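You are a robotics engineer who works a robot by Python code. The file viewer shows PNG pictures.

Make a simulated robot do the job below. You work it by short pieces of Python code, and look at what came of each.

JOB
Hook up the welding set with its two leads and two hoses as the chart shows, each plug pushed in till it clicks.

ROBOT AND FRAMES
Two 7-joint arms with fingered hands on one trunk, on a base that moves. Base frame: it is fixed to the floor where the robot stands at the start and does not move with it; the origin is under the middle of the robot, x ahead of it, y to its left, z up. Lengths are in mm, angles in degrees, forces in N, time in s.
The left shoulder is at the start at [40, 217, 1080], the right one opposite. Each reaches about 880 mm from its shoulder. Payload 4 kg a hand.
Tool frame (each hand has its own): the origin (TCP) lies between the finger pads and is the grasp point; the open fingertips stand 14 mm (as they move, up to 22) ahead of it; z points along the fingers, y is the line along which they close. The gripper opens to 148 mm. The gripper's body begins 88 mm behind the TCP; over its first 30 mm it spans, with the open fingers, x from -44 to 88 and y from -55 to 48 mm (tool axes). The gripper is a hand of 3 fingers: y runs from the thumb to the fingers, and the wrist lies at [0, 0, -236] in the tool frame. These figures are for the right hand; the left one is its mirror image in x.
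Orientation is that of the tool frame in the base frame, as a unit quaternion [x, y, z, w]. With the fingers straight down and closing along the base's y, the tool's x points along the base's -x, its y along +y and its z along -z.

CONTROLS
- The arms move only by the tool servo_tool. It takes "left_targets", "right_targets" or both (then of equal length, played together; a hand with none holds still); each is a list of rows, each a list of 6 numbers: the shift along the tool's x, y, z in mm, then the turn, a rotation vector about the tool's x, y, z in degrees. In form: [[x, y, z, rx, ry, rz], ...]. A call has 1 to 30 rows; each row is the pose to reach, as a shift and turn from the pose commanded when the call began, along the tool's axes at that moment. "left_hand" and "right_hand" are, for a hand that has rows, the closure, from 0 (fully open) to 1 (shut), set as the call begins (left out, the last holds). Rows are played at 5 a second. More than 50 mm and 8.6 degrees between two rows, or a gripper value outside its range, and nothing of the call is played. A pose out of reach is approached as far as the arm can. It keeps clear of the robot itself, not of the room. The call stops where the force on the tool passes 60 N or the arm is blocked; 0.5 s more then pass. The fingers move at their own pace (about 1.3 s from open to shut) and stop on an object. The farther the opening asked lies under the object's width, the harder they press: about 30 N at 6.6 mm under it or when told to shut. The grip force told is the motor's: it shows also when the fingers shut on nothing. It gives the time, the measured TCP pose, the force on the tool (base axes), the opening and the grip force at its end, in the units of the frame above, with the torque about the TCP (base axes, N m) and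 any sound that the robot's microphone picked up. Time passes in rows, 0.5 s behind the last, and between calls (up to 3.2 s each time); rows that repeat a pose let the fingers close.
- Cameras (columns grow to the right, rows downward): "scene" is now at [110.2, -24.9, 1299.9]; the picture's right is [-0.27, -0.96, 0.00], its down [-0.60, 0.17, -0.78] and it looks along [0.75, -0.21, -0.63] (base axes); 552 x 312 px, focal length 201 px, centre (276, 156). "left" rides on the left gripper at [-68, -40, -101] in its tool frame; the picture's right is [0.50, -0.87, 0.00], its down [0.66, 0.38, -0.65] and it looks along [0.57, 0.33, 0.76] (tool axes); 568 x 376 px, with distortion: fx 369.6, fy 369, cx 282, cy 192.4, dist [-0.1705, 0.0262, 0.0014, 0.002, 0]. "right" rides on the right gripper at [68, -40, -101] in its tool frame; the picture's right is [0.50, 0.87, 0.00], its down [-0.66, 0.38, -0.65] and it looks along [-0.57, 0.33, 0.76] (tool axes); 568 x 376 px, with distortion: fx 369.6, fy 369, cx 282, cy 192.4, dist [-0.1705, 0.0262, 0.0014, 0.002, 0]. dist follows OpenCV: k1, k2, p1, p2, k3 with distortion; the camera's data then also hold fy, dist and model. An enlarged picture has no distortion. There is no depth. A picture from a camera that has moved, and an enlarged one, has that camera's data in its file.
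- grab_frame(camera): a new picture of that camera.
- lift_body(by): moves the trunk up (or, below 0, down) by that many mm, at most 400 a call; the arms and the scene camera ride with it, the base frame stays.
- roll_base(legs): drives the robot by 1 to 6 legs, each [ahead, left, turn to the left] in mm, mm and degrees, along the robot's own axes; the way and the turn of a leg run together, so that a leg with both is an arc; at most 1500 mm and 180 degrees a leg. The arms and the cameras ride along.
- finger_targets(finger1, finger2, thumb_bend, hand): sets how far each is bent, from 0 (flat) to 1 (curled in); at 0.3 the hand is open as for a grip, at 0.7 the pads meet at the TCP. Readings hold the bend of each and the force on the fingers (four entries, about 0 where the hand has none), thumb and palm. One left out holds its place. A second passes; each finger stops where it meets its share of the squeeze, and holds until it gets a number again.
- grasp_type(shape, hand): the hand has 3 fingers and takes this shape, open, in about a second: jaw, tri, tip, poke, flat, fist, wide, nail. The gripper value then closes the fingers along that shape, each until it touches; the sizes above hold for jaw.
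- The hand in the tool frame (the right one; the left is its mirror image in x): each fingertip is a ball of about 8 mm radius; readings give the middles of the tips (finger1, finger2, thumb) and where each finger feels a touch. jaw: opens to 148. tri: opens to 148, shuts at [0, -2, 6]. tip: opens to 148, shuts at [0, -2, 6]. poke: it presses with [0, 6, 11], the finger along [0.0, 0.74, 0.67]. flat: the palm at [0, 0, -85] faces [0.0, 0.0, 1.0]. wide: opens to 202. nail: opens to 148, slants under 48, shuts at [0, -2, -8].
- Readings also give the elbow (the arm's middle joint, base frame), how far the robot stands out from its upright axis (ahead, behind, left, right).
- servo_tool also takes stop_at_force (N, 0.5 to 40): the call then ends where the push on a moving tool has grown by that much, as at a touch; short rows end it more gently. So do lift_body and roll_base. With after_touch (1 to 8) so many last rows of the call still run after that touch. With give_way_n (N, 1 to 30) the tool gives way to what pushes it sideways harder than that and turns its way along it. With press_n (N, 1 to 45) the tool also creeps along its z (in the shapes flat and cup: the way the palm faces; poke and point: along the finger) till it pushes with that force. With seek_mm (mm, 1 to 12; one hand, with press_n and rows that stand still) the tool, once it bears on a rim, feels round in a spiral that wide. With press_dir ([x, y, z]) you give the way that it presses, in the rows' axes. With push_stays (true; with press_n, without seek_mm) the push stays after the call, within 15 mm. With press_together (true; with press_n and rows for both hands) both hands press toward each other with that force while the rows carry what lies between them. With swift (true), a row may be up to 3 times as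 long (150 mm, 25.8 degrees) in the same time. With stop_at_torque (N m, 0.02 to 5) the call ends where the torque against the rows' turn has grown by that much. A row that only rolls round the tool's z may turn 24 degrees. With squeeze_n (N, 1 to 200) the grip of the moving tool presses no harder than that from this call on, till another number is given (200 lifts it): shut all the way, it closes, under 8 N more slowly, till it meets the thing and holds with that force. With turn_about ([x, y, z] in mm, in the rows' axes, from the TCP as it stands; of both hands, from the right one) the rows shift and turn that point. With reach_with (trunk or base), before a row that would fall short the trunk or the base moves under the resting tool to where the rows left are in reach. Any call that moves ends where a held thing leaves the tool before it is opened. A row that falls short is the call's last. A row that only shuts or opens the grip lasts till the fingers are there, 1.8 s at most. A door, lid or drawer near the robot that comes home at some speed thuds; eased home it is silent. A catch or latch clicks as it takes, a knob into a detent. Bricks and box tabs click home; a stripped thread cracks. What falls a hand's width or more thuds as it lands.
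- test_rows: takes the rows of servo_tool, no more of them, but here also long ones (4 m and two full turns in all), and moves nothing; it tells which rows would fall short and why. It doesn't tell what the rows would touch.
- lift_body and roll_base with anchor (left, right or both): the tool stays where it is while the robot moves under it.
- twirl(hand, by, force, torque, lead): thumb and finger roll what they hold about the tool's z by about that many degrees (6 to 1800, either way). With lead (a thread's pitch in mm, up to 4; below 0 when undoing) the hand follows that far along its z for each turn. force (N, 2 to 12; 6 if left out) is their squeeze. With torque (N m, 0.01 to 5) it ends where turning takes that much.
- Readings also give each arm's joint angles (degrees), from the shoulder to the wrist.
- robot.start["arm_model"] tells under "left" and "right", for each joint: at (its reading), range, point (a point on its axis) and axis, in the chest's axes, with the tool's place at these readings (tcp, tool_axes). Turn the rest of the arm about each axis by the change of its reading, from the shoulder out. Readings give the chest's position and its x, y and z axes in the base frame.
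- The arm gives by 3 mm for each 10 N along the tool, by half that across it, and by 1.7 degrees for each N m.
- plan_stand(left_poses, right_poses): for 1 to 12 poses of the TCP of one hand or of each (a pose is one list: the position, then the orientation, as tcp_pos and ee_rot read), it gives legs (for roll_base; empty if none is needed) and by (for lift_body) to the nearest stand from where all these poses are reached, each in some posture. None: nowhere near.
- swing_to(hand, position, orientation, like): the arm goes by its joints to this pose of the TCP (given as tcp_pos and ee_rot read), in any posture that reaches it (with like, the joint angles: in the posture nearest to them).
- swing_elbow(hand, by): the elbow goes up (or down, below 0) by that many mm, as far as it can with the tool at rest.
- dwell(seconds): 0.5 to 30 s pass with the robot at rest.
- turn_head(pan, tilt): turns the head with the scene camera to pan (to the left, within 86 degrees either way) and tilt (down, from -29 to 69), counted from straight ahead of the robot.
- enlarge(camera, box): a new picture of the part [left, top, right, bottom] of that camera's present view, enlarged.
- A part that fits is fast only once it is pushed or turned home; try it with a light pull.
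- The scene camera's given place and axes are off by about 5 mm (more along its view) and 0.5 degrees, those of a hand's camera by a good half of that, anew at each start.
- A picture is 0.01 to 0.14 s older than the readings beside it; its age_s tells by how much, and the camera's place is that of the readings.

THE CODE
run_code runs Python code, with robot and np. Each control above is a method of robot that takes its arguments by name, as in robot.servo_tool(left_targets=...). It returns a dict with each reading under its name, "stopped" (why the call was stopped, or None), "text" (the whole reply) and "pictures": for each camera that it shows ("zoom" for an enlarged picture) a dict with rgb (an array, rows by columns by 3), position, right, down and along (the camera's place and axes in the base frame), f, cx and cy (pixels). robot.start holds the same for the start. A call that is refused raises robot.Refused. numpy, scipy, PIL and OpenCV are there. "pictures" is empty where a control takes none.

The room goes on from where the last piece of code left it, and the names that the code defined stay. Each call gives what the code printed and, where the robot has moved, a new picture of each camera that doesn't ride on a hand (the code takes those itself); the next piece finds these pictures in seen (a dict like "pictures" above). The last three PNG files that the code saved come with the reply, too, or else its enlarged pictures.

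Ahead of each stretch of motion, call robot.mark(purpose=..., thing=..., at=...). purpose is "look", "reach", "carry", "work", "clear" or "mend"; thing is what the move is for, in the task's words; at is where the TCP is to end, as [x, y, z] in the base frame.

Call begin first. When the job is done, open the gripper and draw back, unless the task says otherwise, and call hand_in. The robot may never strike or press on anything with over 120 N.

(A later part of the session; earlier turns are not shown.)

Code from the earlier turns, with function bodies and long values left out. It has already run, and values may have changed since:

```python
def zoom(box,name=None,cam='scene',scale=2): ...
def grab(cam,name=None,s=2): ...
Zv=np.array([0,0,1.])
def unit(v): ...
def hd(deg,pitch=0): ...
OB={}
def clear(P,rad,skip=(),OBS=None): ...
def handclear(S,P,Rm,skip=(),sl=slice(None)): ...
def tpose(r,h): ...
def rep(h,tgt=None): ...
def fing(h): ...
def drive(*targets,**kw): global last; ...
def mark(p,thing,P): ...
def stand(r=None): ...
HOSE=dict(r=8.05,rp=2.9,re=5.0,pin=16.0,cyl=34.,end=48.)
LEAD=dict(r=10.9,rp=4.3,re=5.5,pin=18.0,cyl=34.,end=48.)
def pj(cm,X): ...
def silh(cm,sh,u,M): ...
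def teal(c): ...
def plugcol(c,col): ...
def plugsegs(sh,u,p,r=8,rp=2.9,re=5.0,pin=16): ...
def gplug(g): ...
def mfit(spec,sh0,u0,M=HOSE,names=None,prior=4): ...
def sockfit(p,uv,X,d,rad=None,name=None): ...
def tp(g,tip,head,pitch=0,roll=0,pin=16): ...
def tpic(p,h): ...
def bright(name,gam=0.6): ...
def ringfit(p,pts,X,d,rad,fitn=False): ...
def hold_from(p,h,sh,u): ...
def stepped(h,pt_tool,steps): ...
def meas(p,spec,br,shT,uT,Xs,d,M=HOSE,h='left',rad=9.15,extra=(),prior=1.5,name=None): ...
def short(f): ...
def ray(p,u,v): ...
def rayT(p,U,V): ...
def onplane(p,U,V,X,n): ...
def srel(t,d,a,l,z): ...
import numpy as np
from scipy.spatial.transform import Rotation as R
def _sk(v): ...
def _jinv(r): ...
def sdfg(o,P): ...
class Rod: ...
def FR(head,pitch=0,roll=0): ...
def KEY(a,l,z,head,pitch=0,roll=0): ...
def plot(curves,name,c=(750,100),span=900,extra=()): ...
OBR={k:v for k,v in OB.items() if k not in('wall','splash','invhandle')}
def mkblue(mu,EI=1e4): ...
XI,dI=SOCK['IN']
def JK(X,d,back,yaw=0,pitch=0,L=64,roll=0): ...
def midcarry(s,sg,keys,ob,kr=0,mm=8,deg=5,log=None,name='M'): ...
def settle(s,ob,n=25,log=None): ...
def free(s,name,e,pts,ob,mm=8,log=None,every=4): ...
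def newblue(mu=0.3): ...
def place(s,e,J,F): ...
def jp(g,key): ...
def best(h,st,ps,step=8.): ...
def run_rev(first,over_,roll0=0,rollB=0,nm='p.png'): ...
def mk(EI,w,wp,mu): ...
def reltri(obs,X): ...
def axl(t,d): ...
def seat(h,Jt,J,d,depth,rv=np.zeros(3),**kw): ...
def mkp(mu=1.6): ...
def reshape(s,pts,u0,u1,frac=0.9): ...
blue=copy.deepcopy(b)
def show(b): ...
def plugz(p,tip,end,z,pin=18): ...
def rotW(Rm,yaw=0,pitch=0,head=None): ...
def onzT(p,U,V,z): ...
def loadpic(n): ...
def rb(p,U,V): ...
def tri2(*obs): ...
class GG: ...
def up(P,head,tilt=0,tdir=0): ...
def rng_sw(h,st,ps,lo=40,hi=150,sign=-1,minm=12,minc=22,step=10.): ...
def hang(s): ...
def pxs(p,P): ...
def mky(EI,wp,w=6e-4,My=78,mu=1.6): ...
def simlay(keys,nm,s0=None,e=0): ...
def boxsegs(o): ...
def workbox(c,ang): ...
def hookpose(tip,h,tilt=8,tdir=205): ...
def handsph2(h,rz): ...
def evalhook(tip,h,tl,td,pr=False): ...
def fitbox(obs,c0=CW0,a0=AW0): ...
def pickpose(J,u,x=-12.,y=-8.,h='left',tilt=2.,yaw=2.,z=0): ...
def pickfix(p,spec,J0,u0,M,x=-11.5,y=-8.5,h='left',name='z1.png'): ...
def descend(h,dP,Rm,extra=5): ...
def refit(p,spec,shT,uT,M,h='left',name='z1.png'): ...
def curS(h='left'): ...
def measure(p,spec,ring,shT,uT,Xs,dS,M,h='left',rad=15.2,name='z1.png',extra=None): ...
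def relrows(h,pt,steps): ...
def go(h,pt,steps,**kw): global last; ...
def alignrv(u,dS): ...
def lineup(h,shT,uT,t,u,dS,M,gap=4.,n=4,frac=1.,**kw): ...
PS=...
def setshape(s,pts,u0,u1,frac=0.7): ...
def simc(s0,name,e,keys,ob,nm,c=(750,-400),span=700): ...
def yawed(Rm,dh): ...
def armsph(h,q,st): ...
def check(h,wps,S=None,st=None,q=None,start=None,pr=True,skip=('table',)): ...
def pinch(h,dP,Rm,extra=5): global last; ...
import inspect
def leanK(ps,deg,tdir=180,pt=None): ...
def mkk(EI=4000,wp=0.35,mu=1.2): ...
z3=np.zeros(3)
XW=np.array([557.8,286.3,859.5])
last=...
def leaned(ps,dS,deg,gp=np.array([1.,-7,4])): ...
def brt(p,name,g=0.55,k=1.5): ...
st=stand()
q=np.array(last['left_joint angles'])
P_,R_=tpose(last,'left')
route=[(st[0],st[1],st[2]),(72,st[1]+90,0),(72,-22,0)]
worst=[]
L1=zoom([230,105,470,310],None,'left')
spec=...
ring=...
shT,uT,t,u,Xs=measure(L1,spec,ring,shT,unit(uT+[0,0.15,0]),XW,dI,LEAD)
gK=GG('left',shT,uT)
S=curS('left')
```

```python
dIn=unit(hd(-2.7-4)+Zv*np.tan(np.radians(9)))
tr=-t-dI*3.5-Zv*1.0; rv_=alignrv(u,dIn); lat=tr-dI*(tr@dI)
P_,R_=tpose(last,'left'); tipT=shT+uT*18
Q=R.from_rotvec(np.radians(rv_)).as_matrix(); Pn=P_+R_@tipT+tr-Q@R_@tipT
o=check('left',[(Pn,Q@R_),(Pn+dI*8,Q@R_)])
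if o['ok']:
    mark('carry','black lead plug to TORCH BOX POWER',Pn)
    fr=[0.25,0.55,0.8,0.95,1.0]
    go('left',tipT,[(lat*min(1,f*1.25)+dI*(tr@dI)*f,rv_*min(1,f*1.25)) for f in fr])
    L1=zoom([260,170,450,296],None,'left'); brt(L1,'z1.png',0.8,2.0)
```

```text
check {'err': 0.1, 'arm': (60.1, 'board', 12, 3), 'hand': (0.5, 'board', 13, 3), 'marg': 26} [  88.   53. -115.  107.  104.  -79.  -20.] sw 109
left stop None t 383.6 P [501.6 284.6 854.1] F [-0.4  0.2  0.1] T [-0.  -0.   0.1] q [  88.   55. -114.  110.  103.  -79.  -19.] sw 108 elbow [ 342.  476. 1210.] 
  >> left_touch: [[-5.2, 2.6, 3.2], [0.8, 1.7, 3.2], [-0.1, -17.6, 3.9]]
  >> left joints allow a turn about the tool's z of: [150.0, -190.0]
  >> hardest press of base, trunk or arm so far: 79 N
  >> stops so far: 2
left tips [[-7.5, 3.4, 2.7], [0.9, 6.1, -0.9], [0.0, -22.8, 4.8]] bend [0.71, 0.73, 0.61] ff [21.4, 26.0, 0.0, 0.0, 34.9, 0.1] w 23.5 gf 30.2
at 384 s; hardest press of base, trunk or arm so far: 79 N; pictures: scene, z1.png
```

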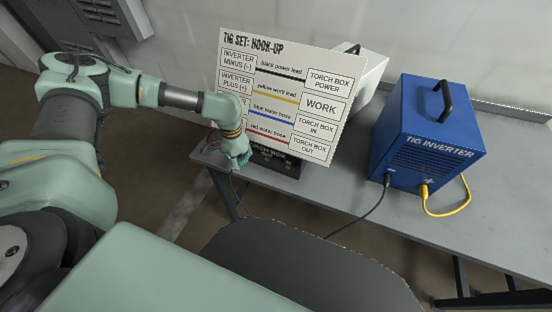

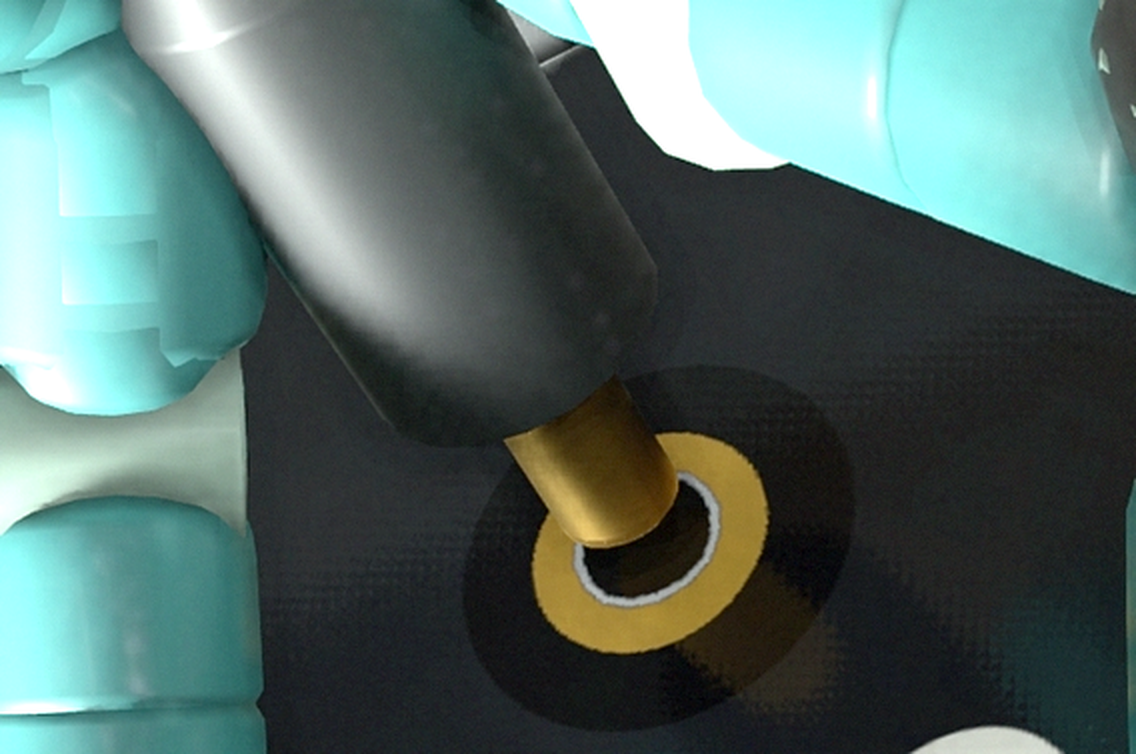

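```python
spec=dict(ring=[(165,50),(205,47),(245,31)],sh=[(405,435),(450,446),(503,439),(560,416),(612,377),(645,330),(656,280)],side=[(165,90),(270,250),(380,412),(530,45),(590,155),(645,255)],pin=[(512,452),(558,525),(630,395),(670,462)],tiprim=[(600,548),(640,537),(672,503)])
ring=[(464,605),(478,535),(512,478),(640,371),(705,365),(770,380),(825,422),(854,500),(838,585),(785,662),(700,715),(610,730),(530,708),(480,660)]
shT,uT,t,u,Xs=measure(L1,spec,ring,shT,uT,Xs,dI,LEAD)
P_,R_=tpose(last,'left'); S=curS('left')
print(OB['board'])
for i in (11,12,13,22,23,27):
    c_=P_+R_@S[i,:3]; print(i,c_.round(1),S[i,3],handclear(S[i:i+1],P_,R_))
p2=zoom([205,115,285,180],'z2.png','scene')
```

```text
fit res [0.1, 0.1, 0.0, 0.1, 0.1, 0.0, 0.0, 0.0, 0.1, 0.1, 0.1, 0.0, 0.0, 0.1, 0.1, 0.2, 0.3, 0.4, 0.4, 0.4, 0.0, 0.1, 0.1] sd [0.9 0.4 0.9 0.  0. ]
sh [538.5 284.  856.7] (353.3, 8.5) moved [0.1 0.  0. ]
shT [34.6 -7.9 -1.7] uT [0.985, -0.028, -0.17] J [-12.7  -6.5   6.5]
ring [559.9 282.  859.6] (357.3, 0.0) rms 0.28
tip rel socket: along -3.7 left -0.2 up -0.3 | yaw -4.0 pitch 8.5
('b', array([ 628.3,  195.3, 1065.2]), array([[ 0. ,  1. ,  0. ],
       [ 0.5, -0. ,  0.9],
       [ 0.9, -0. , -0.5]]), array([212. , 150.5,   3. ]))
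11 [535.2 258.6 891.2] 10.5 (10.3, 'torch', 0)
12 [535.2 259.  916.2] 11.0 (9.8, 'torch', 0)
13 [535.1 259.4 941.2] 11.0 (8.6, 'board', 0)
22 [530.1 294.5 954.5] 16.0 (15.3, 'board', 0)
23 [532.3 261.9 954.3] 17.0 (11.0, 'board', 0)
27 [504.6 284.1 976.1] 38.0 (25.7, 'board', 0)
at 384 s; hardest press of base, trunk or arm so far: 79 N; pictures: z1.png, z2.png
```

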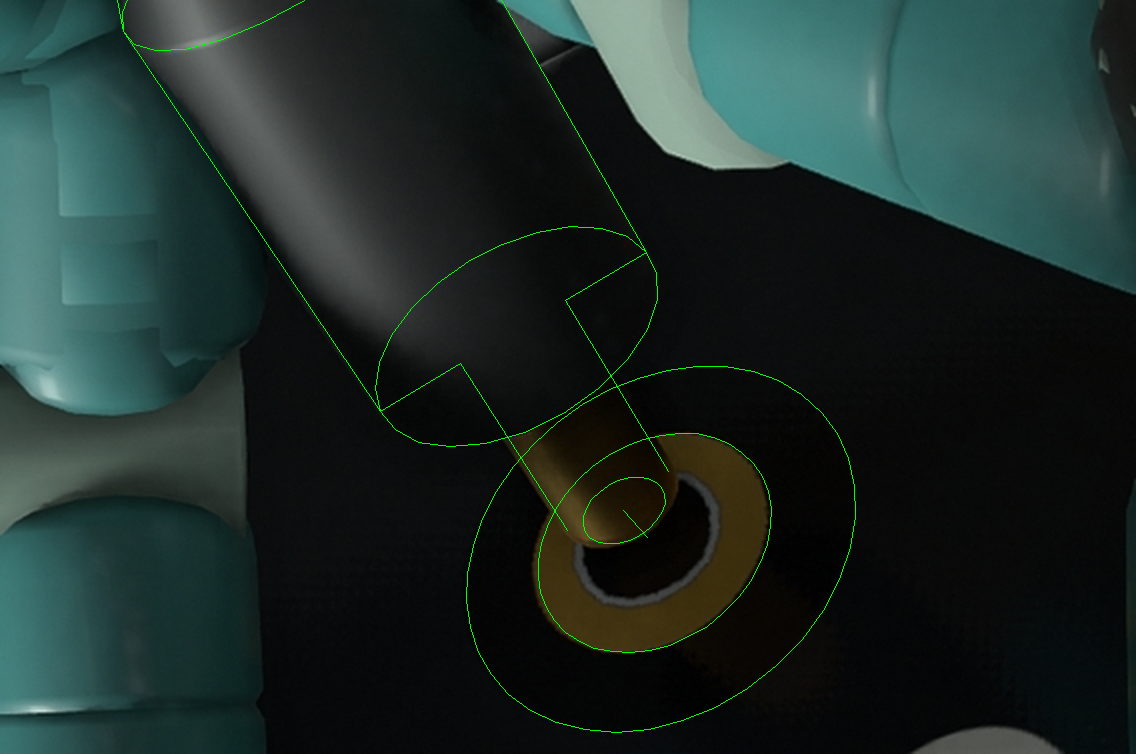

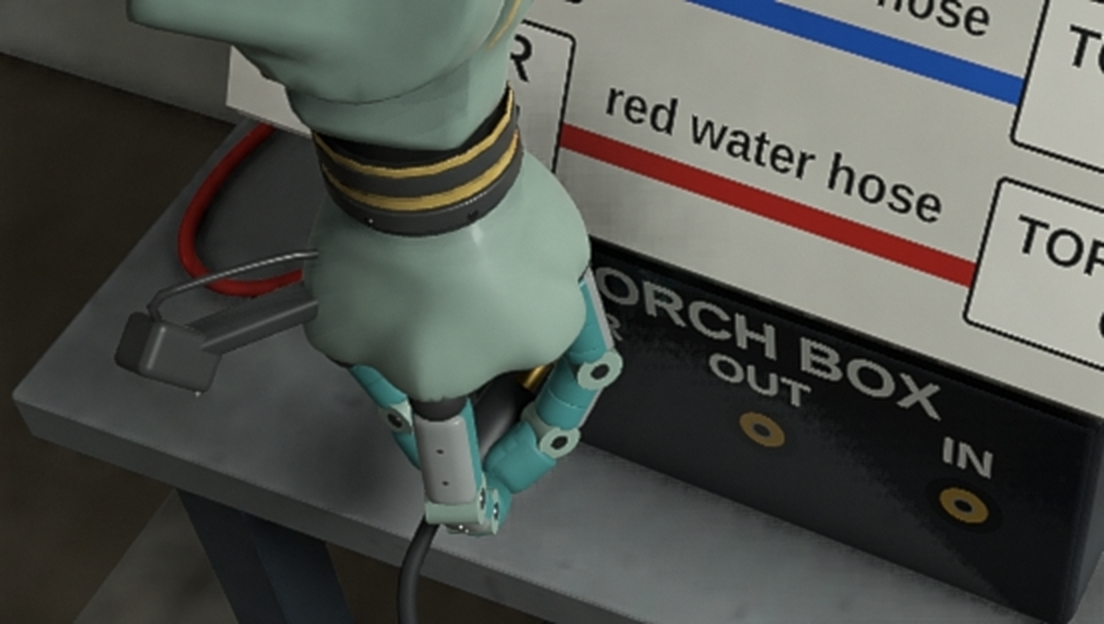

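```python
lfI=np.cross(Zv,dI); gp=np.array([0.,-7.,3.5])
mark('work','black lead plug into TORCH BOX POWER',P_+dI*8.5)
go('left',gp,[(dI*k+Zv*0.2+lfI*0.1,z3) for k in (3,6,8.5)],stop_at_force=5)
L1=zoom([260,170,450,296],None,'left'); brt(L1,'z1.png',0.8,2.0)
```

```text
left stop None t 384.9 P [509.6 282.3 854.9] F [-2.3 -1.7 -1. ] T [-0.  -0.   0.1] q [  88.   54. -114.  108.  104.  -79.  -20.] sw 108 elbow [ 349.  475. 1210.] 
  >> left_touch: [[-6.0, 2.1, 2.4], [1.4, 1.7, 3.3], [-0.1, -18.0, 4.5]]
  >> left joints allow a turn about the tool's z of: [150.0, -200.0]
  >> hardest press of base, trunk or arm so far: 79 N
  >> stops so far: 2
left tips [[-8.3, 4.1, 3.7], [0.9, 6.1, -0.9], [0.0, -22.8, 4.8]] bend [0.71, 0.73, 0.61] ff [21.4, 25.9, 0.1, 0.1, 34.7, 0.0] w 23.4 gf 30.3
at 385 s; hardest press of base, trunk or arm so far: 79 N; pictures: scene, z1.png
```

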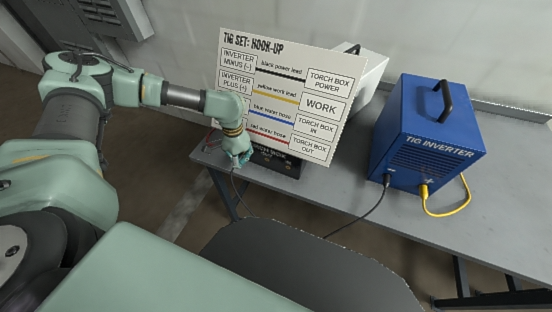

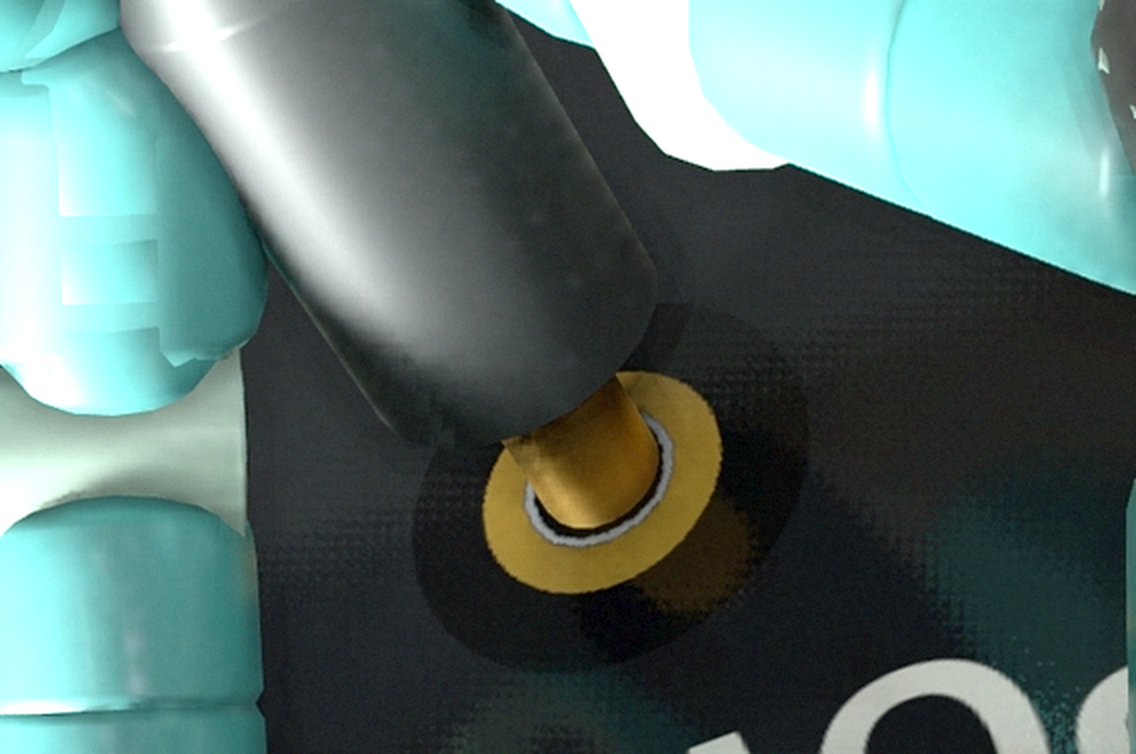

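```python
P_,R_=tpose(last,'left')
ga=shT+uT*((gp-shT)@uT); G=P_+R_@ga; off=Xs-G; off=off-dI*(off@dI); print(ga,G,off)
rvL=np.cross(Zv,-dI)*19-Zv*3
Q=R.from_rotvec(np.radians(rvL)).as_matrix(); Pn=G+off+dI*6-Q@R_@ga
o=check('left',[(Pn,Q@R_),(Pn+dI*9,Q@R_)])
print(handclear(curS('left'),Pn+dI*8,Q@R_))
off=off+Zv*0.7
if o['ok']:
    go('left',ga,[(dI*1.0+off*0.05,rvL*0.15),(dI*2+off*0.2,rvL*0.35),(dI*3+off*0.45,rvL*0.55),(dI*4.2+off*0.7,rvL*0.75),(dI*5.5+off*0.9,rvL*0.9),(dI*6.5+off,rvL)],stop_at_force=12)
    L1=zoom([250,130,460,270],None,'left'); brt(L1,'z1.png',0.8,2.0)
```

```text
[ 0.1 -6.9  4.3] [510.7 289.1 850.6] [-0.2 -4.7  9. ]
check {'err': 0.2, 'arm': (78.0, 'board', 12, 0), 'hand': (4.2, 'torch', 11, 4), 'marg': 22} [  84.   60. -112.  120.   75.  -72.   -9.] sw 106
(5.2, 'torch', 11)
left stop None t 386.8 P [513.9 278.8 861.2] F [-3.   2.3 -5.3] T [-0.1  0.3  0.2] q [  84.   61. -112.  123.   75.  -74.   -8.] sw 106 elbow [ 310.  506. 1199.] 
  >> left_touch: [[-5.1, 0.5, 1.7], [3.4, 1.1, 3.2], [1.5, -18.6, 5.1]]
  >> left joints allow a turn about the tool's z of: [170.0, -180.0]
  >> hardest press of base, trunk or arm so far: 79 N
  >> stops so far: 2
left tips [[-7.3, 2.5, 3.5], [4.4, 4.9, -0.2], [0.3, -22.7, 4.9]] bend [0.71, 0.73, 0.61] ff [19.8, 24.8, 0.0, 0.1, 37.0, 0.0] w 23.5 gf 29.9
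at 387 s; hardest press of base, trunk or arm so far: 79 N; pictures: scene, z1.png
```

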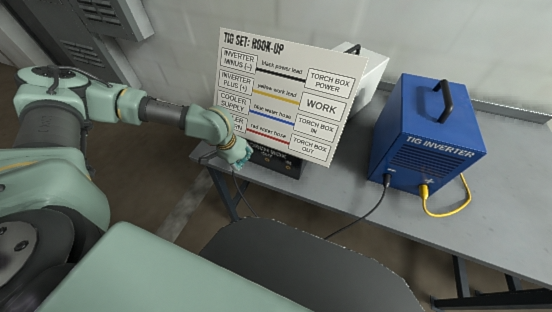

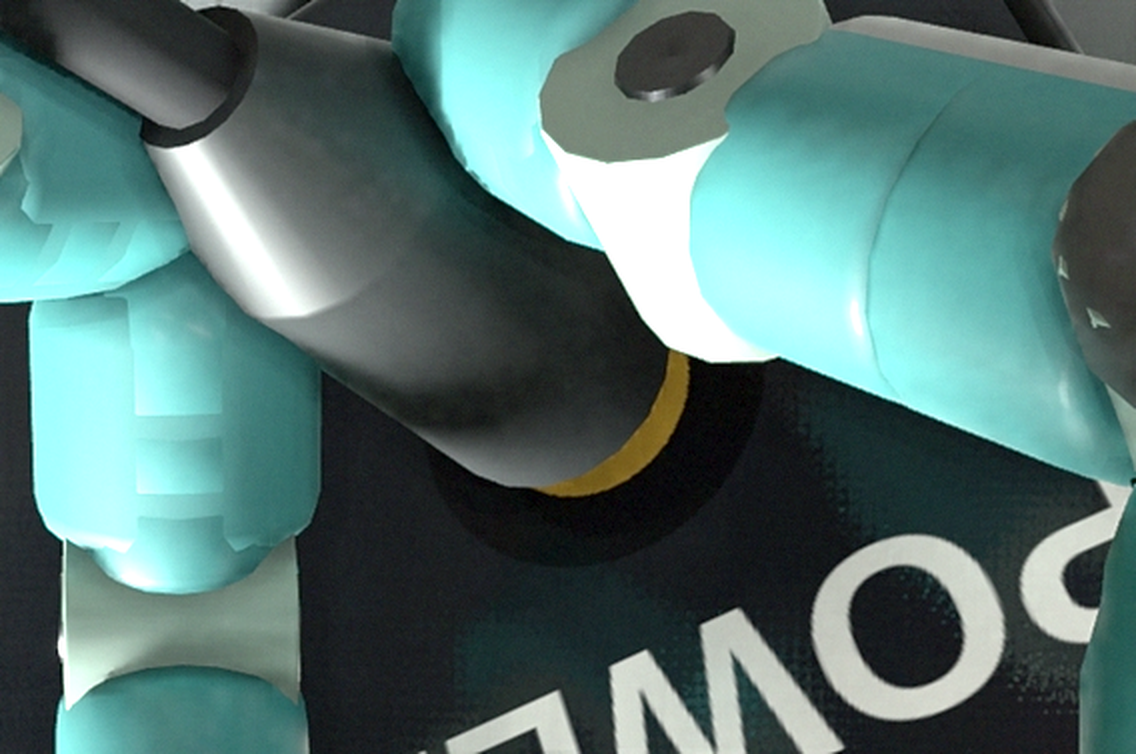

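```python
spec=dict(ring=[(265,317),(305,317),(345,300),(385,268),(410,232)],sh=[(495,481),(535,488),(580,475),(620,448),(655,405),(669,355)],side=[(330,368),(400,420),(465,466)],rear=[(143,135),(165,147),(205,135),(240,100),(257,45),(240,12)])
ring=[(432,465),(447,515),(495,555),(570,566),(650,545),(720,490),(757,420),(762,375)]
shT,uT,t,u,Xs2=measure(L1,spec,ring,np.array([35,-10,13.]),unit(np.array([1,-.08,0.3])),Xs,dI,LEAD)
```

```text
fit res [0.1, 0.3, 0.2, 0.0, 0.3, 0.1, 0.1, 0.0, 0.1, 0.1, 0.0, 0.2, 0.0, 0.1, 0.1, 0.0, 0.0, 0.0, 0.0, 0.0] sd [1.6 0.6 0.9 0.  0. ]
sh [552.  282.6 860.4] (357.8, 1.2) moved [ 0.7  2.5 -0.2]
shT [ 35.1 -12.5  13.4] uT [0.951, -0.15, 0.271] J [-10.5  -5.3   0.4]
ring [557.8 282.7 860.9] (357.3, 0.0) rms 0.21
tip rel socket: along 12.3 left -0.2 up -0.0 | yaw 0.5 pitch 1.2
at 387 s; hardest press of base, trunk or arm so far: 79 N; pictures: z1.png
```

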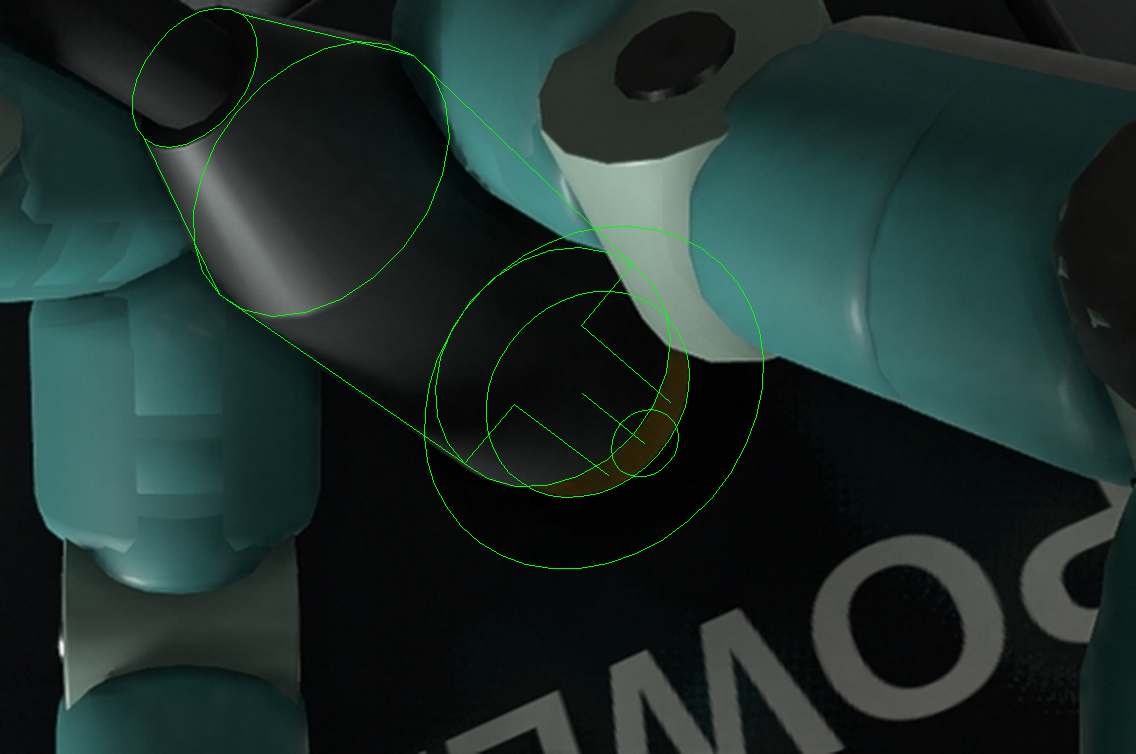

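```python
P_,R_=tpose(last,'left')
mark('work','black lead plug into TORCH BOX POWER',P_+dI*6.5)
go('left',gp,[(dI*k+Zv*k*0.08+lfI*k*0.05,z3) for k in (3,6,9,12,15,18,21)],stop_at_force=23)
print(last.get('heard'))
L1=zoom([250,130,460,270],None,'left'); brt(L1,'z1.png',0.8,2.0)
```

```text
left stop stopped in row 7 (left hand): the force on the tool changed by as much as was asked; the commanded pose now lies on the row's line, as far along as the tool got t 389.1 P [522.6 280.5 861.5] F [-9.7  2.1  0.9] T [0.  0.1 0.2] q [  84.   60. -111.  120.   78.  -73.  -10.] sw 106 elbow [ 315.  501. 1198.] 
  >> left_touch: [[-4.3, 4.1, 1.5], [0.0, 5.1, 1.1], [1.1, -17.2, 4.0]]
  >> left joints allow a turn about the tool's z of: [160.0, -180.0]
  >> heard: snap
  >> hardest press of base, trunk or arm so far: 79 N
  >> stops so far: 2
  >> stopped in row 7 (left hand): the force on the tool changed by as much as was asked; the commanded pose now lies on the row's line, as far along as the tool got
left tips [[-6.7, 5.4, 3.6], [3.2, 7.2, -1.1], [0.7, -21.0, 4.9]] bend [0.71, 0.73, 0.62] ff [29.4, 26.0, 0.1, 0.0, 29.2, 0.0] w 23.5 gf 30.2
snap
at 389 s; hardest press of base, trunk or arm so far: 79 N; pictures: scene, z1.png
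```

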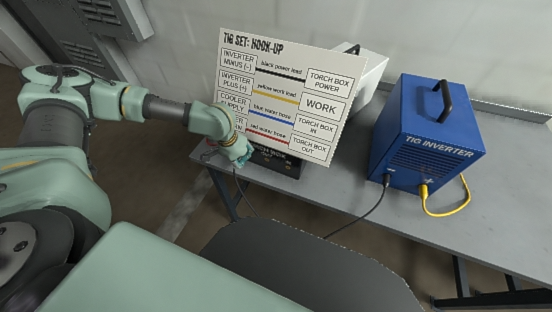

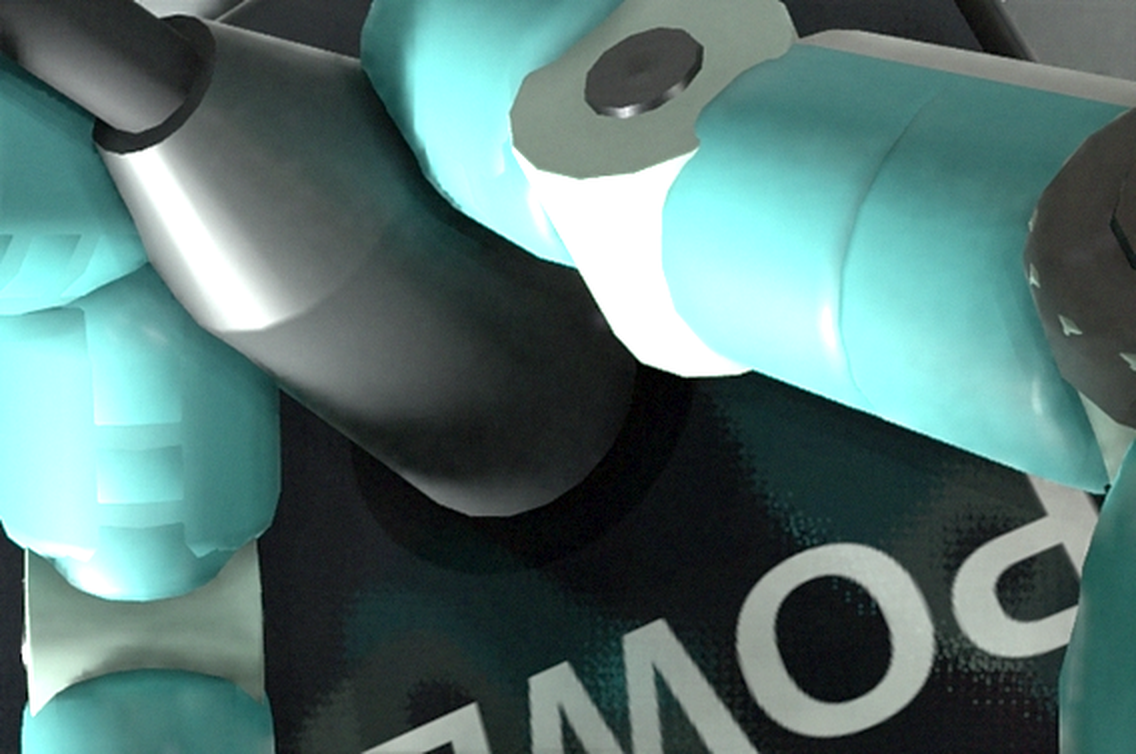

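```python
P_,R_=tpose(last,'left')
mark('work','black lead plug in POWER: light pull check',P_-dI*2)
go('left',gp,[(-dI*k-Zv*k*0.05,z3) for k in (3,6,8,8,8)])
print(last.get('heard'))
L1=zoom([250,130,460,270],None,'left'); brt(L1,'z1.png',0.8,2.0)
p=grab('scene','z2.png')
print(stand(), last['right_tcp_pos'], last['right_joint angles'], last['right_elbow'])
```

```text
left stop None t 390.1 P [521.2 280.3 859.5] F [ 4.7  1.1 -1.4] T [-0.   0.1  0.1] q [  84.   61. -111.  121.   77.  -73.   -9.] sw 106 elbow [ 312.  501. 1199.] 
  >> left_mean force: [5.26, -0.72, -1.11]
  >> left_touch: [[-1.9, 3.9, 2.5], [0.8, 5.3, 0.8], [1.3, -16.3, 3.8]]
  >> right_mean force: [0.08, 0.12, -0.07]
  >> left joints allow a turn about the tool's z of: [170.0, -180.0]
  >> hardest press of base, trunk or arm so far: 79 N
  >> stops so far: 2
left tips [[-5.6, 4.6, 2.8], [4.7, 6.2, -1.1], [0.7, -21.0, 4.9]] bend [0.71, 0.73, 0.62] ff [27.9, 25.9, 0.0, 0.1, 28.2, 0.1] w 23.5 gf 30.2
None
(np.float64(72.01831047552976), np.float64(-18.56404466299047), np.float64(-0.09393900278349676), np.float64(1230.0)) [321.5, -408.5, 1380.7] [-13.2, 145.9, 43.3, 89.0, -79.9, 128.2, 78.9] [57.8, -464.5, 1531.5]
at 390 s; hardest press of base, trunk or arm so far: 79 N; pictures: scene, z1.png, z2.png
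```

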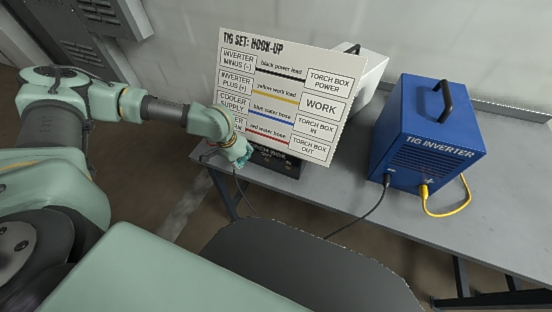

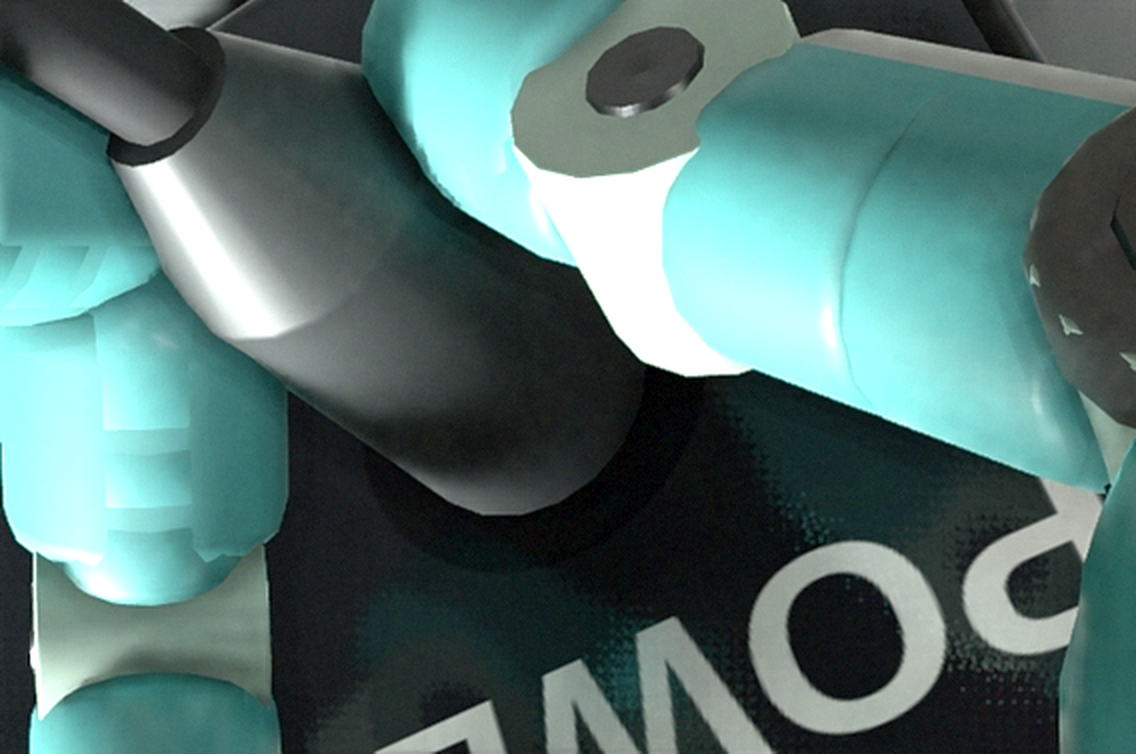

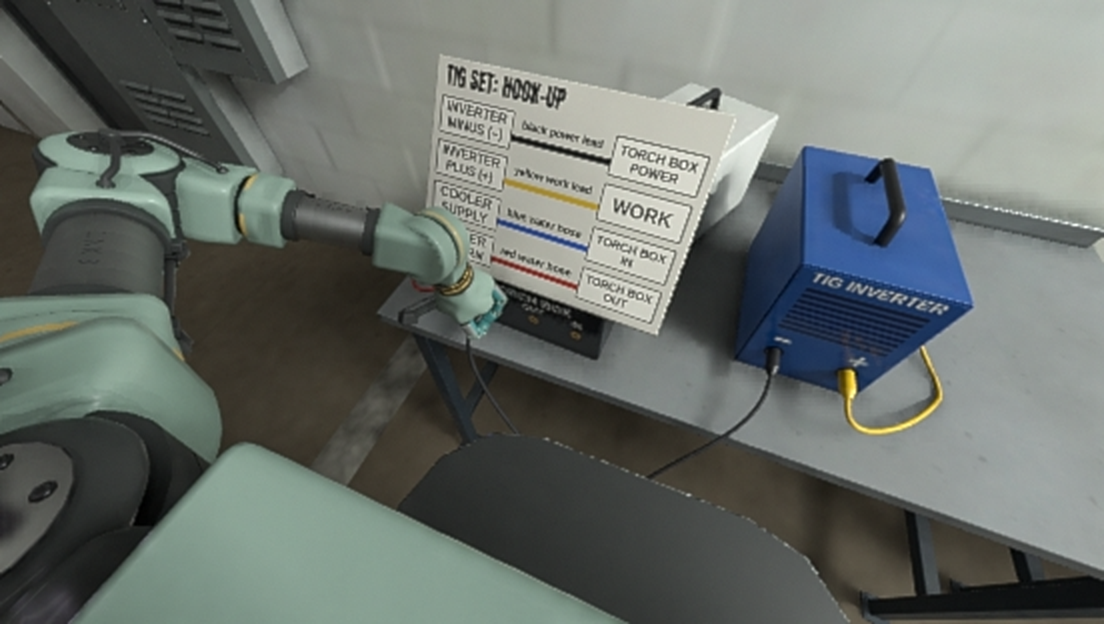

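```python
print(HOSE)
g_=globals()
print('rods',[k for k,v in g_.items() if isinstance(v,Rod)])
print('dicts',[(k,list(v)[:8]) for k,v in g_.items() if isinstance(v,dict) and k.lower().startswith('ob')])
print('funcs',[k for k,v in g_.items() if inspect.isfunction(v)])
print(list(PS))
print(blue.pts().round(0).tolist(), {k:v for k,v in vars(blue).items() if np.isscalar(v)})
plot([blue.pts()],'z1.png',c=(720,100),span=700)
```

```text
{'r': 8.05, 'rp': 2.9, 're': 5.0, 'pin': 16.0, 'cyl': 34.0, 'end': 48.0}
rods ['s1', 'blue', 'b_hi', 'b_lay', 'yel', 'sA', 'sB', 'tmp', 'y2', 'y3', 'y4', 'blk']
dicts [('OBS', ['minus', 'invcorner', 'tipfar', 'tipnear', 'POWER', 'OUT', 'IN', 'plus']), ('OB', ['table', 'torch', 'chartbase', 'board', 'ribL', 'ribR', 'cooler', 'coolhandle']), ('OBR', ['table', 'torch', 'chartbase', 'board', 'ribL', 'ribR', 'cooler', 'coolhandle']), ('obY', ['table', 'inverter', 'work', 'splash'])]
funcs ['save', 'zoom', 'ray', 'proj', 'onz', 'onplane', 'tri', 'O', 'al', 'xy', 'base', 'leg_to', 'show', 'poly', 'grab', 'least_squares', 'cor', 'C', 'T3', 'Z3', 'bundle', 'dia', 'pose', 'toolcam', 'totool', 'unit', 'hd', 'obb', 'box3', 'prism', 'sdf', 'board', 'fdirs', 'bend', 'handsph', 'clear', 'handclear', 'rotax', 'chest', 'armsph', 'ikw', 'fkw', 'qmarg', 'sols', 'rr', 'interp', 'track', 'tpose', 'stand', 'arc', 'up', 'brentq', 'sp1', 'dec3', 'wrap', 'allik', 'summ', 'swivel', 'jpath', 'jcheck', 'good', 'dp', 'pdp', 'swings', 'gpath', 'hc', 'minimize', 'bluelen', 'rows_of', 'timed', 'rep', 'fing', 'mv', 'sw_to', 'drive', 'mark', 'zoomat', 'pick_q', 'tips', 'over', 'tray', 'fitplug', 'plugsegs', 'hp', 'setgrip', 'cursph', 'mkgrip', 'tiprel', 'rot_about', 'brass', 'mk2', 'gnow', 'gmv', 'map_coordinates', 'gaussian_filter', 'camT', 'pj', 'silh', 'teal', 'plugcol',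 'autofit', 'gplug', 'mfit', 'sockfit', 'tp', 'tpic', 'bright', 'ringfit', 'hold_from', 'stepped', 'meas', 'names', 'short', 'rayT', 'srel', 'splprep', 'splev', '_sk', '_jinv', 'sdfg', 'FR', 'KEY', 'plot', 'mkblue', 'JK', 'midcarry', 'settle', 'free', 'newblue', 'place', 'jp', 'best', 'run_rev', 'mk', 'reltri', 'axl', 'seat', 'mkp', 'reshape', 'plugz', 'rotW', 'onzT', 'loadpic', 'rb', 'tri2', 'workbox', 'rng_sw', 'mky', 'hang', 'pxs', 'simlay', 'boxsegs', 'hookpose', 'handsph2', 'evalhook', 'fitbox', 'pickpose', 'pickfix', 'descend', 'refit', 'curS', 'measure', 'relrows', 'go', 'alignrv', 'lineup', 'setshape', 'simc', 'yawed', 'check', 'pinch', 'leanK', 'mkk', 'leaned', 'brt']
['pickY', 'mid', 'mid2', 'plus', 'plus2', 'pickK', 'minus']
[[911.0, 148.0, 860.0], [902.0, 152.0, 860.0], [895.0, 155.0, 860.0], [883.0, 161.0, 860.0], [871.0, 166.0, 860.0], [858.0, 171.0, 860.0], [853.0, 175.0, 860.0], [849.0, 179.0, 860.0], [845.0, 182.0, 860.0], [840.0, 184.0, 860.0], [835.0, 185.0, 859.0], [829.0, 185.0, 859.0], [825.0, 183.0, 858.0], [821.0, 180.0, 857.0], [817.0, 176.0, 857.0], [813.0, 172.0, 856.0], [810.0, 168.0, 856.0], [807.0, 164.0, 855.0], [803.0, 160.0, 855.0], [799.0, 156.0, 854.0], [796.0, 152.0, 853.0], [791.0, 151.0, 852.0], [786.0, 153.0, 851.0], [781.0, 154.0, 850.0], [777.0, 158.0, 848.0], [775.0, 162.0, 847.0], [772.0, 166.0, 846.0], [769.0, 171.0, 844.0], [768.0, 176.0, 843.0], [766.0, 181.0, 842.0], [765.0, 186.0, 840.0], [764.0, 191.0, 839.0], [764.0, 197.0, 838.0], [763.0, 202.0, 837.0], [763.0, 207.0, 836.0], [762.0, 212.0, 834.0], [762.0, 218.0, 833.0], [762.0, 223.0, 832.0], [762.0, 228.0, 831.0], [761.0, 233.0, 829.0], [761.0, 238.0, 828.0], [761.0, 244.0, 827.0], [760.0, 249.0, 825.0], [760.0, 254.0, 824.0], [759.0, 259.0, 822.0], [759.0, 264.0, 821.0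], [759.0, 270.0, 819.0], [759.0, 275.0, 818.0], [760.0, 280.0, 817.0], [761.0, 285.0, 815.0], [762.0, 290.0, 814.0], [763.0, 295.0, 813.0], [766.0, 300.0, 812.0], [768.0, 305.0, 811.0], [771.0, 308.0, 810.0], [776.0, 310.0, 809.0], [781.0, 312.0, 808.0], [786.0, 313.0, 807.0], [791.0, 312.0, 807.0], [797.0, 311.0, 806.0], [801.0, 309.0, 806.0], [806.0, 306.0, 806.0], [810.0, 303.0, 806.0], [814.0, 299.0, 806.0], [817.0, 294.0, 806.0], [820.0, 290.0, 806.0], [822.0, 285.0, 806.0], [824.0, 280.0, 806.0], [826.0, 275.0, 806.0], [827.0, 270.0, 806.0], [829.0, 265.0, 806.0], [830.0, 259.0, 806.0], [831.0, 254.0, 806.0], [832.0, 249.0, 806.0], [833.0, 243.0, 806.0], [834.0, 238.0, 806.0], [834.0, 233.0, 806.0], [834.0, 227.0, 806.0], [835.0, 222.0, 806.0], [835.0, 216.0, 806.0], [835.0, 211.0, 806.0], [834.0, 206.0, 806.0], [834.0, 200.0, 806.0], [834.0, 195.0, 806.0], [833.0, 189.0, 806.0], [833.0, 184.0, 806.0], [832.0, 179.0, 806.0], [831.0, 173.0, 806.0], [831.0, 168.0, 806.0], [830.0, 163.0, 806.0], [829.0, 157.0, 806.0], [829.0, 152.0, 806.0], [828.0, 147.0, 806.0], [827.0, 141.0, 806.0], [827.0, 136.0, 806.0], [826.0, 130.0, 807.0], [825.0, 125.0, 807.0], [825.0, 120.0, 807.0], [824.0, 114.0, 807.0], [824.0, 109.0, 807.0], [824.0, 104.0, 807.0], [823.0, 98.0, 807.0], [823.0, 93.0, 808.0], [823.0, 87.0, 808.0], [824.0, 82.0, 808.0], [824.0, 77.0, 808.0], [824.0, 71.0, 809.0], [825.0, 66.0, 809.0], [826.0, 59.0, 809.0], [827.0, 45.0, 810.0], [828.0, 32.0, 810.0], [830.0, 19.0, 811.0], [831.0, 12.0, 811.0], [832.0, 2.0, 812.0]] {'Lc': np.float64(551.2008877347638), 'mu': 1.6, 'n': 36, 'lp': 64, 'kh': 0.09, 'My': 78, 'hard': 0.0, 'kc': 1.0, 'self': 0}
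at 390 s; hardest press of base, trunk or arm so far: 79 N; pictures: z1.png
```

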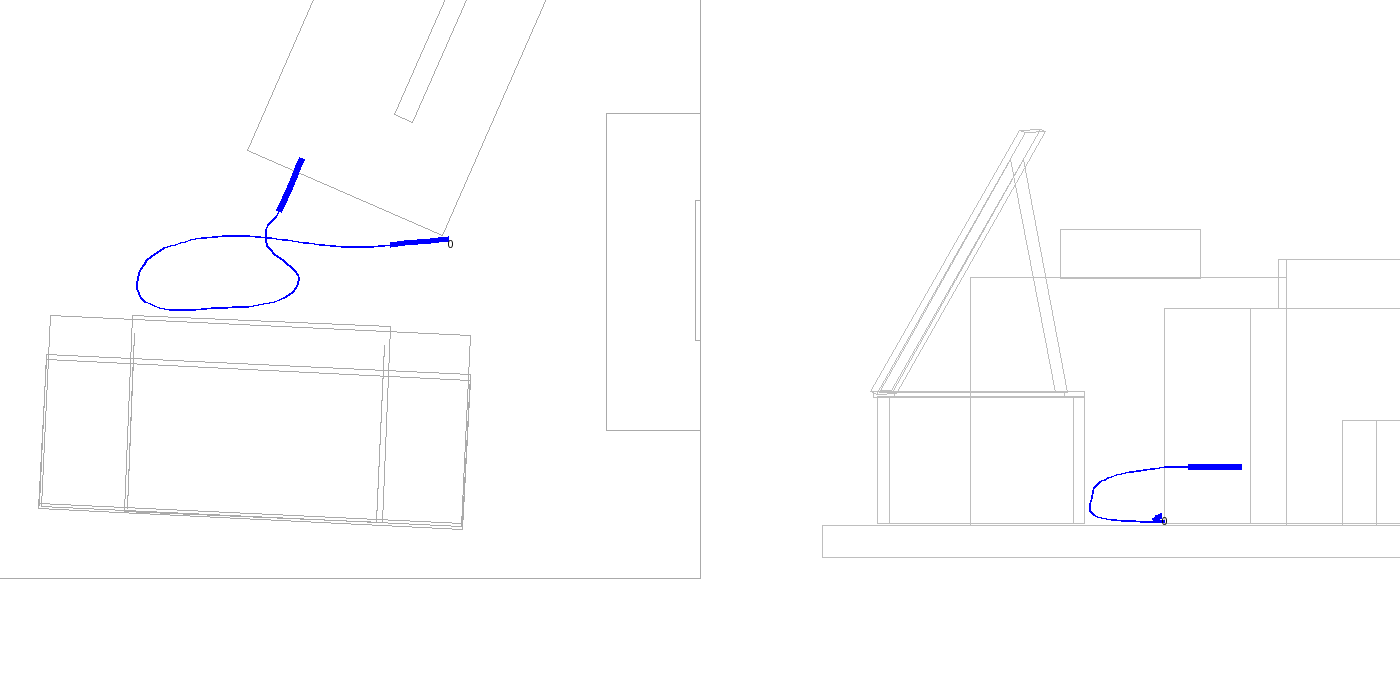

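```python
import time,copy
print(list(OBR), {k:(type(v).__name__) for k,v in vars(blue).items()})
print(blue.plug(0),blue.plug(1))
t0=time.time()
keysB=[KEY(810,60,850,272),KEY(785,10,895,255),KEY(745,-50,895,230),KEY(680,-85,880,215),KEY(600,-130,875,215),KEY(550,-165,880,215),KEY(512,-194,880,215)]
sB1=simc(blue,'h',0,keysB,OBR,'z1.png',c=(700,50),span=700)
print(time.time()-t0)
```

```text
['table', 'torch', 'chartbase', 'board', 'ribL', 'ribR', 'cooler', 'coolhandle', 'inverter', 'work'] {'len': 'ndarray', 'Lc': 'float64', 'R': 'ndarray', 'p0': 'ndarray', 'R0': 'ndarray', 'k': 'ndarray', 'mu': 'float', 'n': 'int', 'lp': 'int', 'si': 'ndarray', 'sx': 'ndarray', 'sr': 'ndarray', 'sw': 'ndarray', 'arc': 'ndarray', 'far': 'ndarray', 'mus': 'ndarray', 'R00': 'ndarray', 'kh': 'float', 'My': 'int', 'hard': 'float', 'hold': 'dict', 'N': 'dict', 'skip': 'dict', 'kc': 'float', 'other': 'list', 'ob': 'dict', 'rlast': 'ndarray', 'out': 'dict', 'Nn': 'dict', 'self': 'int', 'Mj': 'ndarray'}
(array([854.6, 173. , 859.9]), array([ 0.9, -0.4,  0. ])) (array([825.2,  63.2, 809.1]), array([ 0.1, -1. ,  0. ]))
J [810.  60. 850.] dir (272.0, 0.0) F [111.8 282.8  24.9] M(roll,pitch,yaw) [   1.   -0. 2922.] max 2922 305.1 contacts ['table', 'torch'] self 0
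J [785.  10. 895.] dir (255.0, 0.0) F [174.6 407.8 -87.8] M(roll,pitch,yaw) [   7.   -2. 3693.] max 3693 452.2 contacts ['table', 'torch'] self 0
J [745. -50. 895.] dir (230.0, 0.0) F [276.  557.  -86.8] M(roll,pitch,yaw) [   4.    3. 4823.] max 4823 627.7 contacts ['cooler', 'table', 'torch'] self 0
J [680. -85. 880.] dir (215.0, 0.0) F [439.2 642.5 -48.6] M(roll,pitch,yaw) [   2.    9. 5500.] max 5500 779.8 contacts ['cooler', 'table', 'torch'] self 0
J [ 600. -130.  875.] dir (215.0, 0.0) F [639.4 759.9 -38.3] M(roll,pitch,yaw) [  -2.   -6. 5505.] max 5511 993.9 contacts ['cooler', 'table', 'torch'] self 0
J [ 550. -165.  880.] dir (215.0, 0.0) F [765.2 847.1 -50.7] M(roll,pitch,yaw) [  -0.   -5. 5502.] max 5504 1143.5 contacts ['cooler', 'table', 'torch'] self 0
J [ 512. -194.  880.] dir (215.0, 0.0) F [859.9 919.4 -50.6] M(roll,pitch,yaw) [   0.   -4. 5503.] max 5502 1260.3 contacts ['cooler', 'table', 'torch'] self 0
{'A': array([-853.1, -915.6,   49.4]), 'h': array([859.9, 919.4, -50.6])}
23.31005334854126
at 390 s; hardest press of base, trunk or arm so far: 79 N; pictures: z1.png
```

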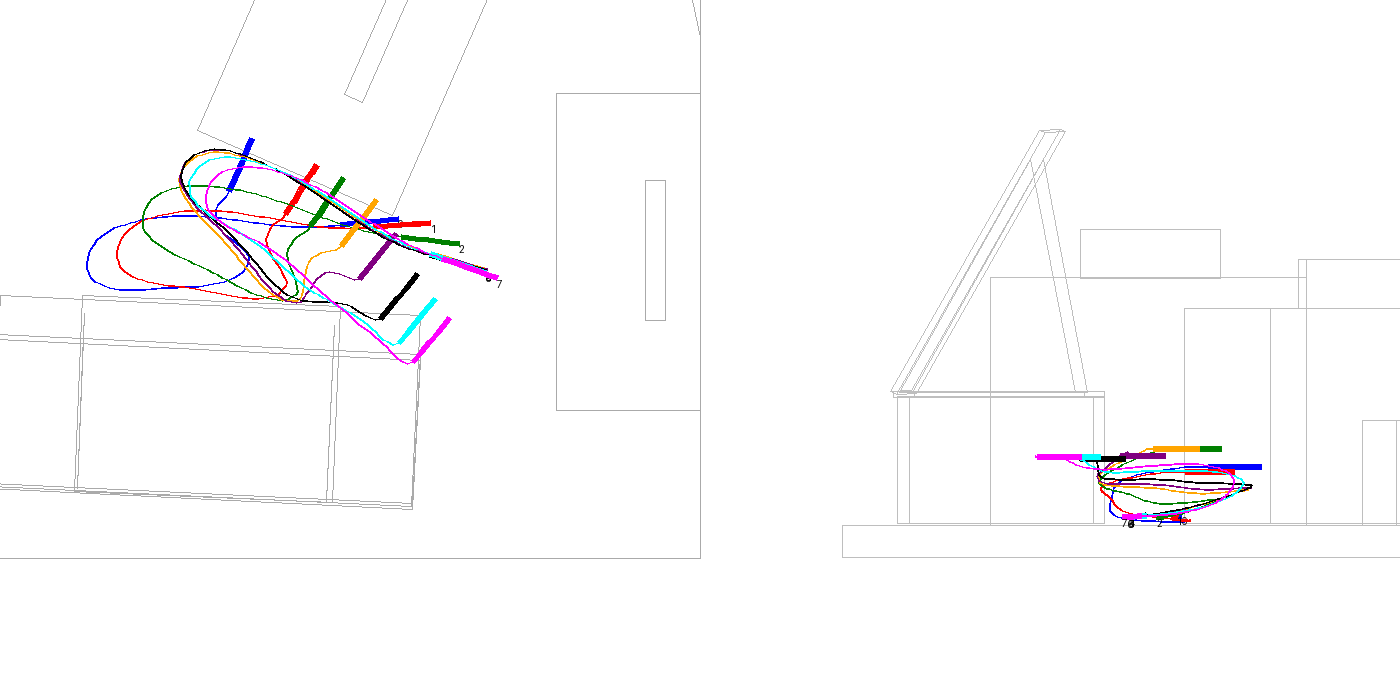

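```python
t0=time.time()
sB1=simc(blue,'h',1,keysB,OBR,'z1.png',c=(700,50),span=700)
print(time.time()-t0)
```

```text
J [810.  60. 850.] dir (272.0, 0.0) F [ 0.   0.1 -0.3] M(roll,pitch,yaw) [-11. -23.  -6.] max 26 0.4 contacts ['table'] self 0
J [785.  10. 895.] dir (255.0, 0.0) F [ 0.3  1.  -0.8] M(roll,pitch,yaw) [-12. -56.  -5.] max 58 1.3 contacts ['table'] self 2
J [745. -50. 895.] dir (230.0, 0.0) F [ 0.7  1.7 -1. ] M(roll,pitch,yaw) [ -4. -57.  40.] max 70 2.2 contacts ['cooler', 'table'] self 0
J [680. -85. 880.] dir (215.0, 0.0) F [ 0.3  1.  -0.5] M(roll,pitch,yaw) [ -2. -34.  50.] max 77 2.8 contacts ['cooler', 'table'] self 0
J [ 600. -130.  875.] dir (215.0, 0.0) F [ 1.   1.3 -0.5] M(roll,pitch,yaw) [ -8. -31.  36.] max 74 2.9 contacts ['table'] self 0
J [ 550. -165.  880.] dir (215.0, 0.0) F [ 1.3  1.6 -0.5] M(roll,pitch,yaw) [-22. -34.  38.] max 56 2.1 contacts ['torch'] self 0
J [ 512. -194.  880.] dir (215.0, 0.0) F [ 3.   3.3 -0.9] M(roll,pitch,yaw) [-29. -43.  49.] max 73 5.6 contacts ['torch'] self 0
{'A': array([-1.2, -2.4, -0.4]), 'h': array([ 3. ,  3.3, -0.9])}
22.868714809417725
at 390 s; hardest press of base, trunk or arm so far: 79 N; pictures: z1.png
```

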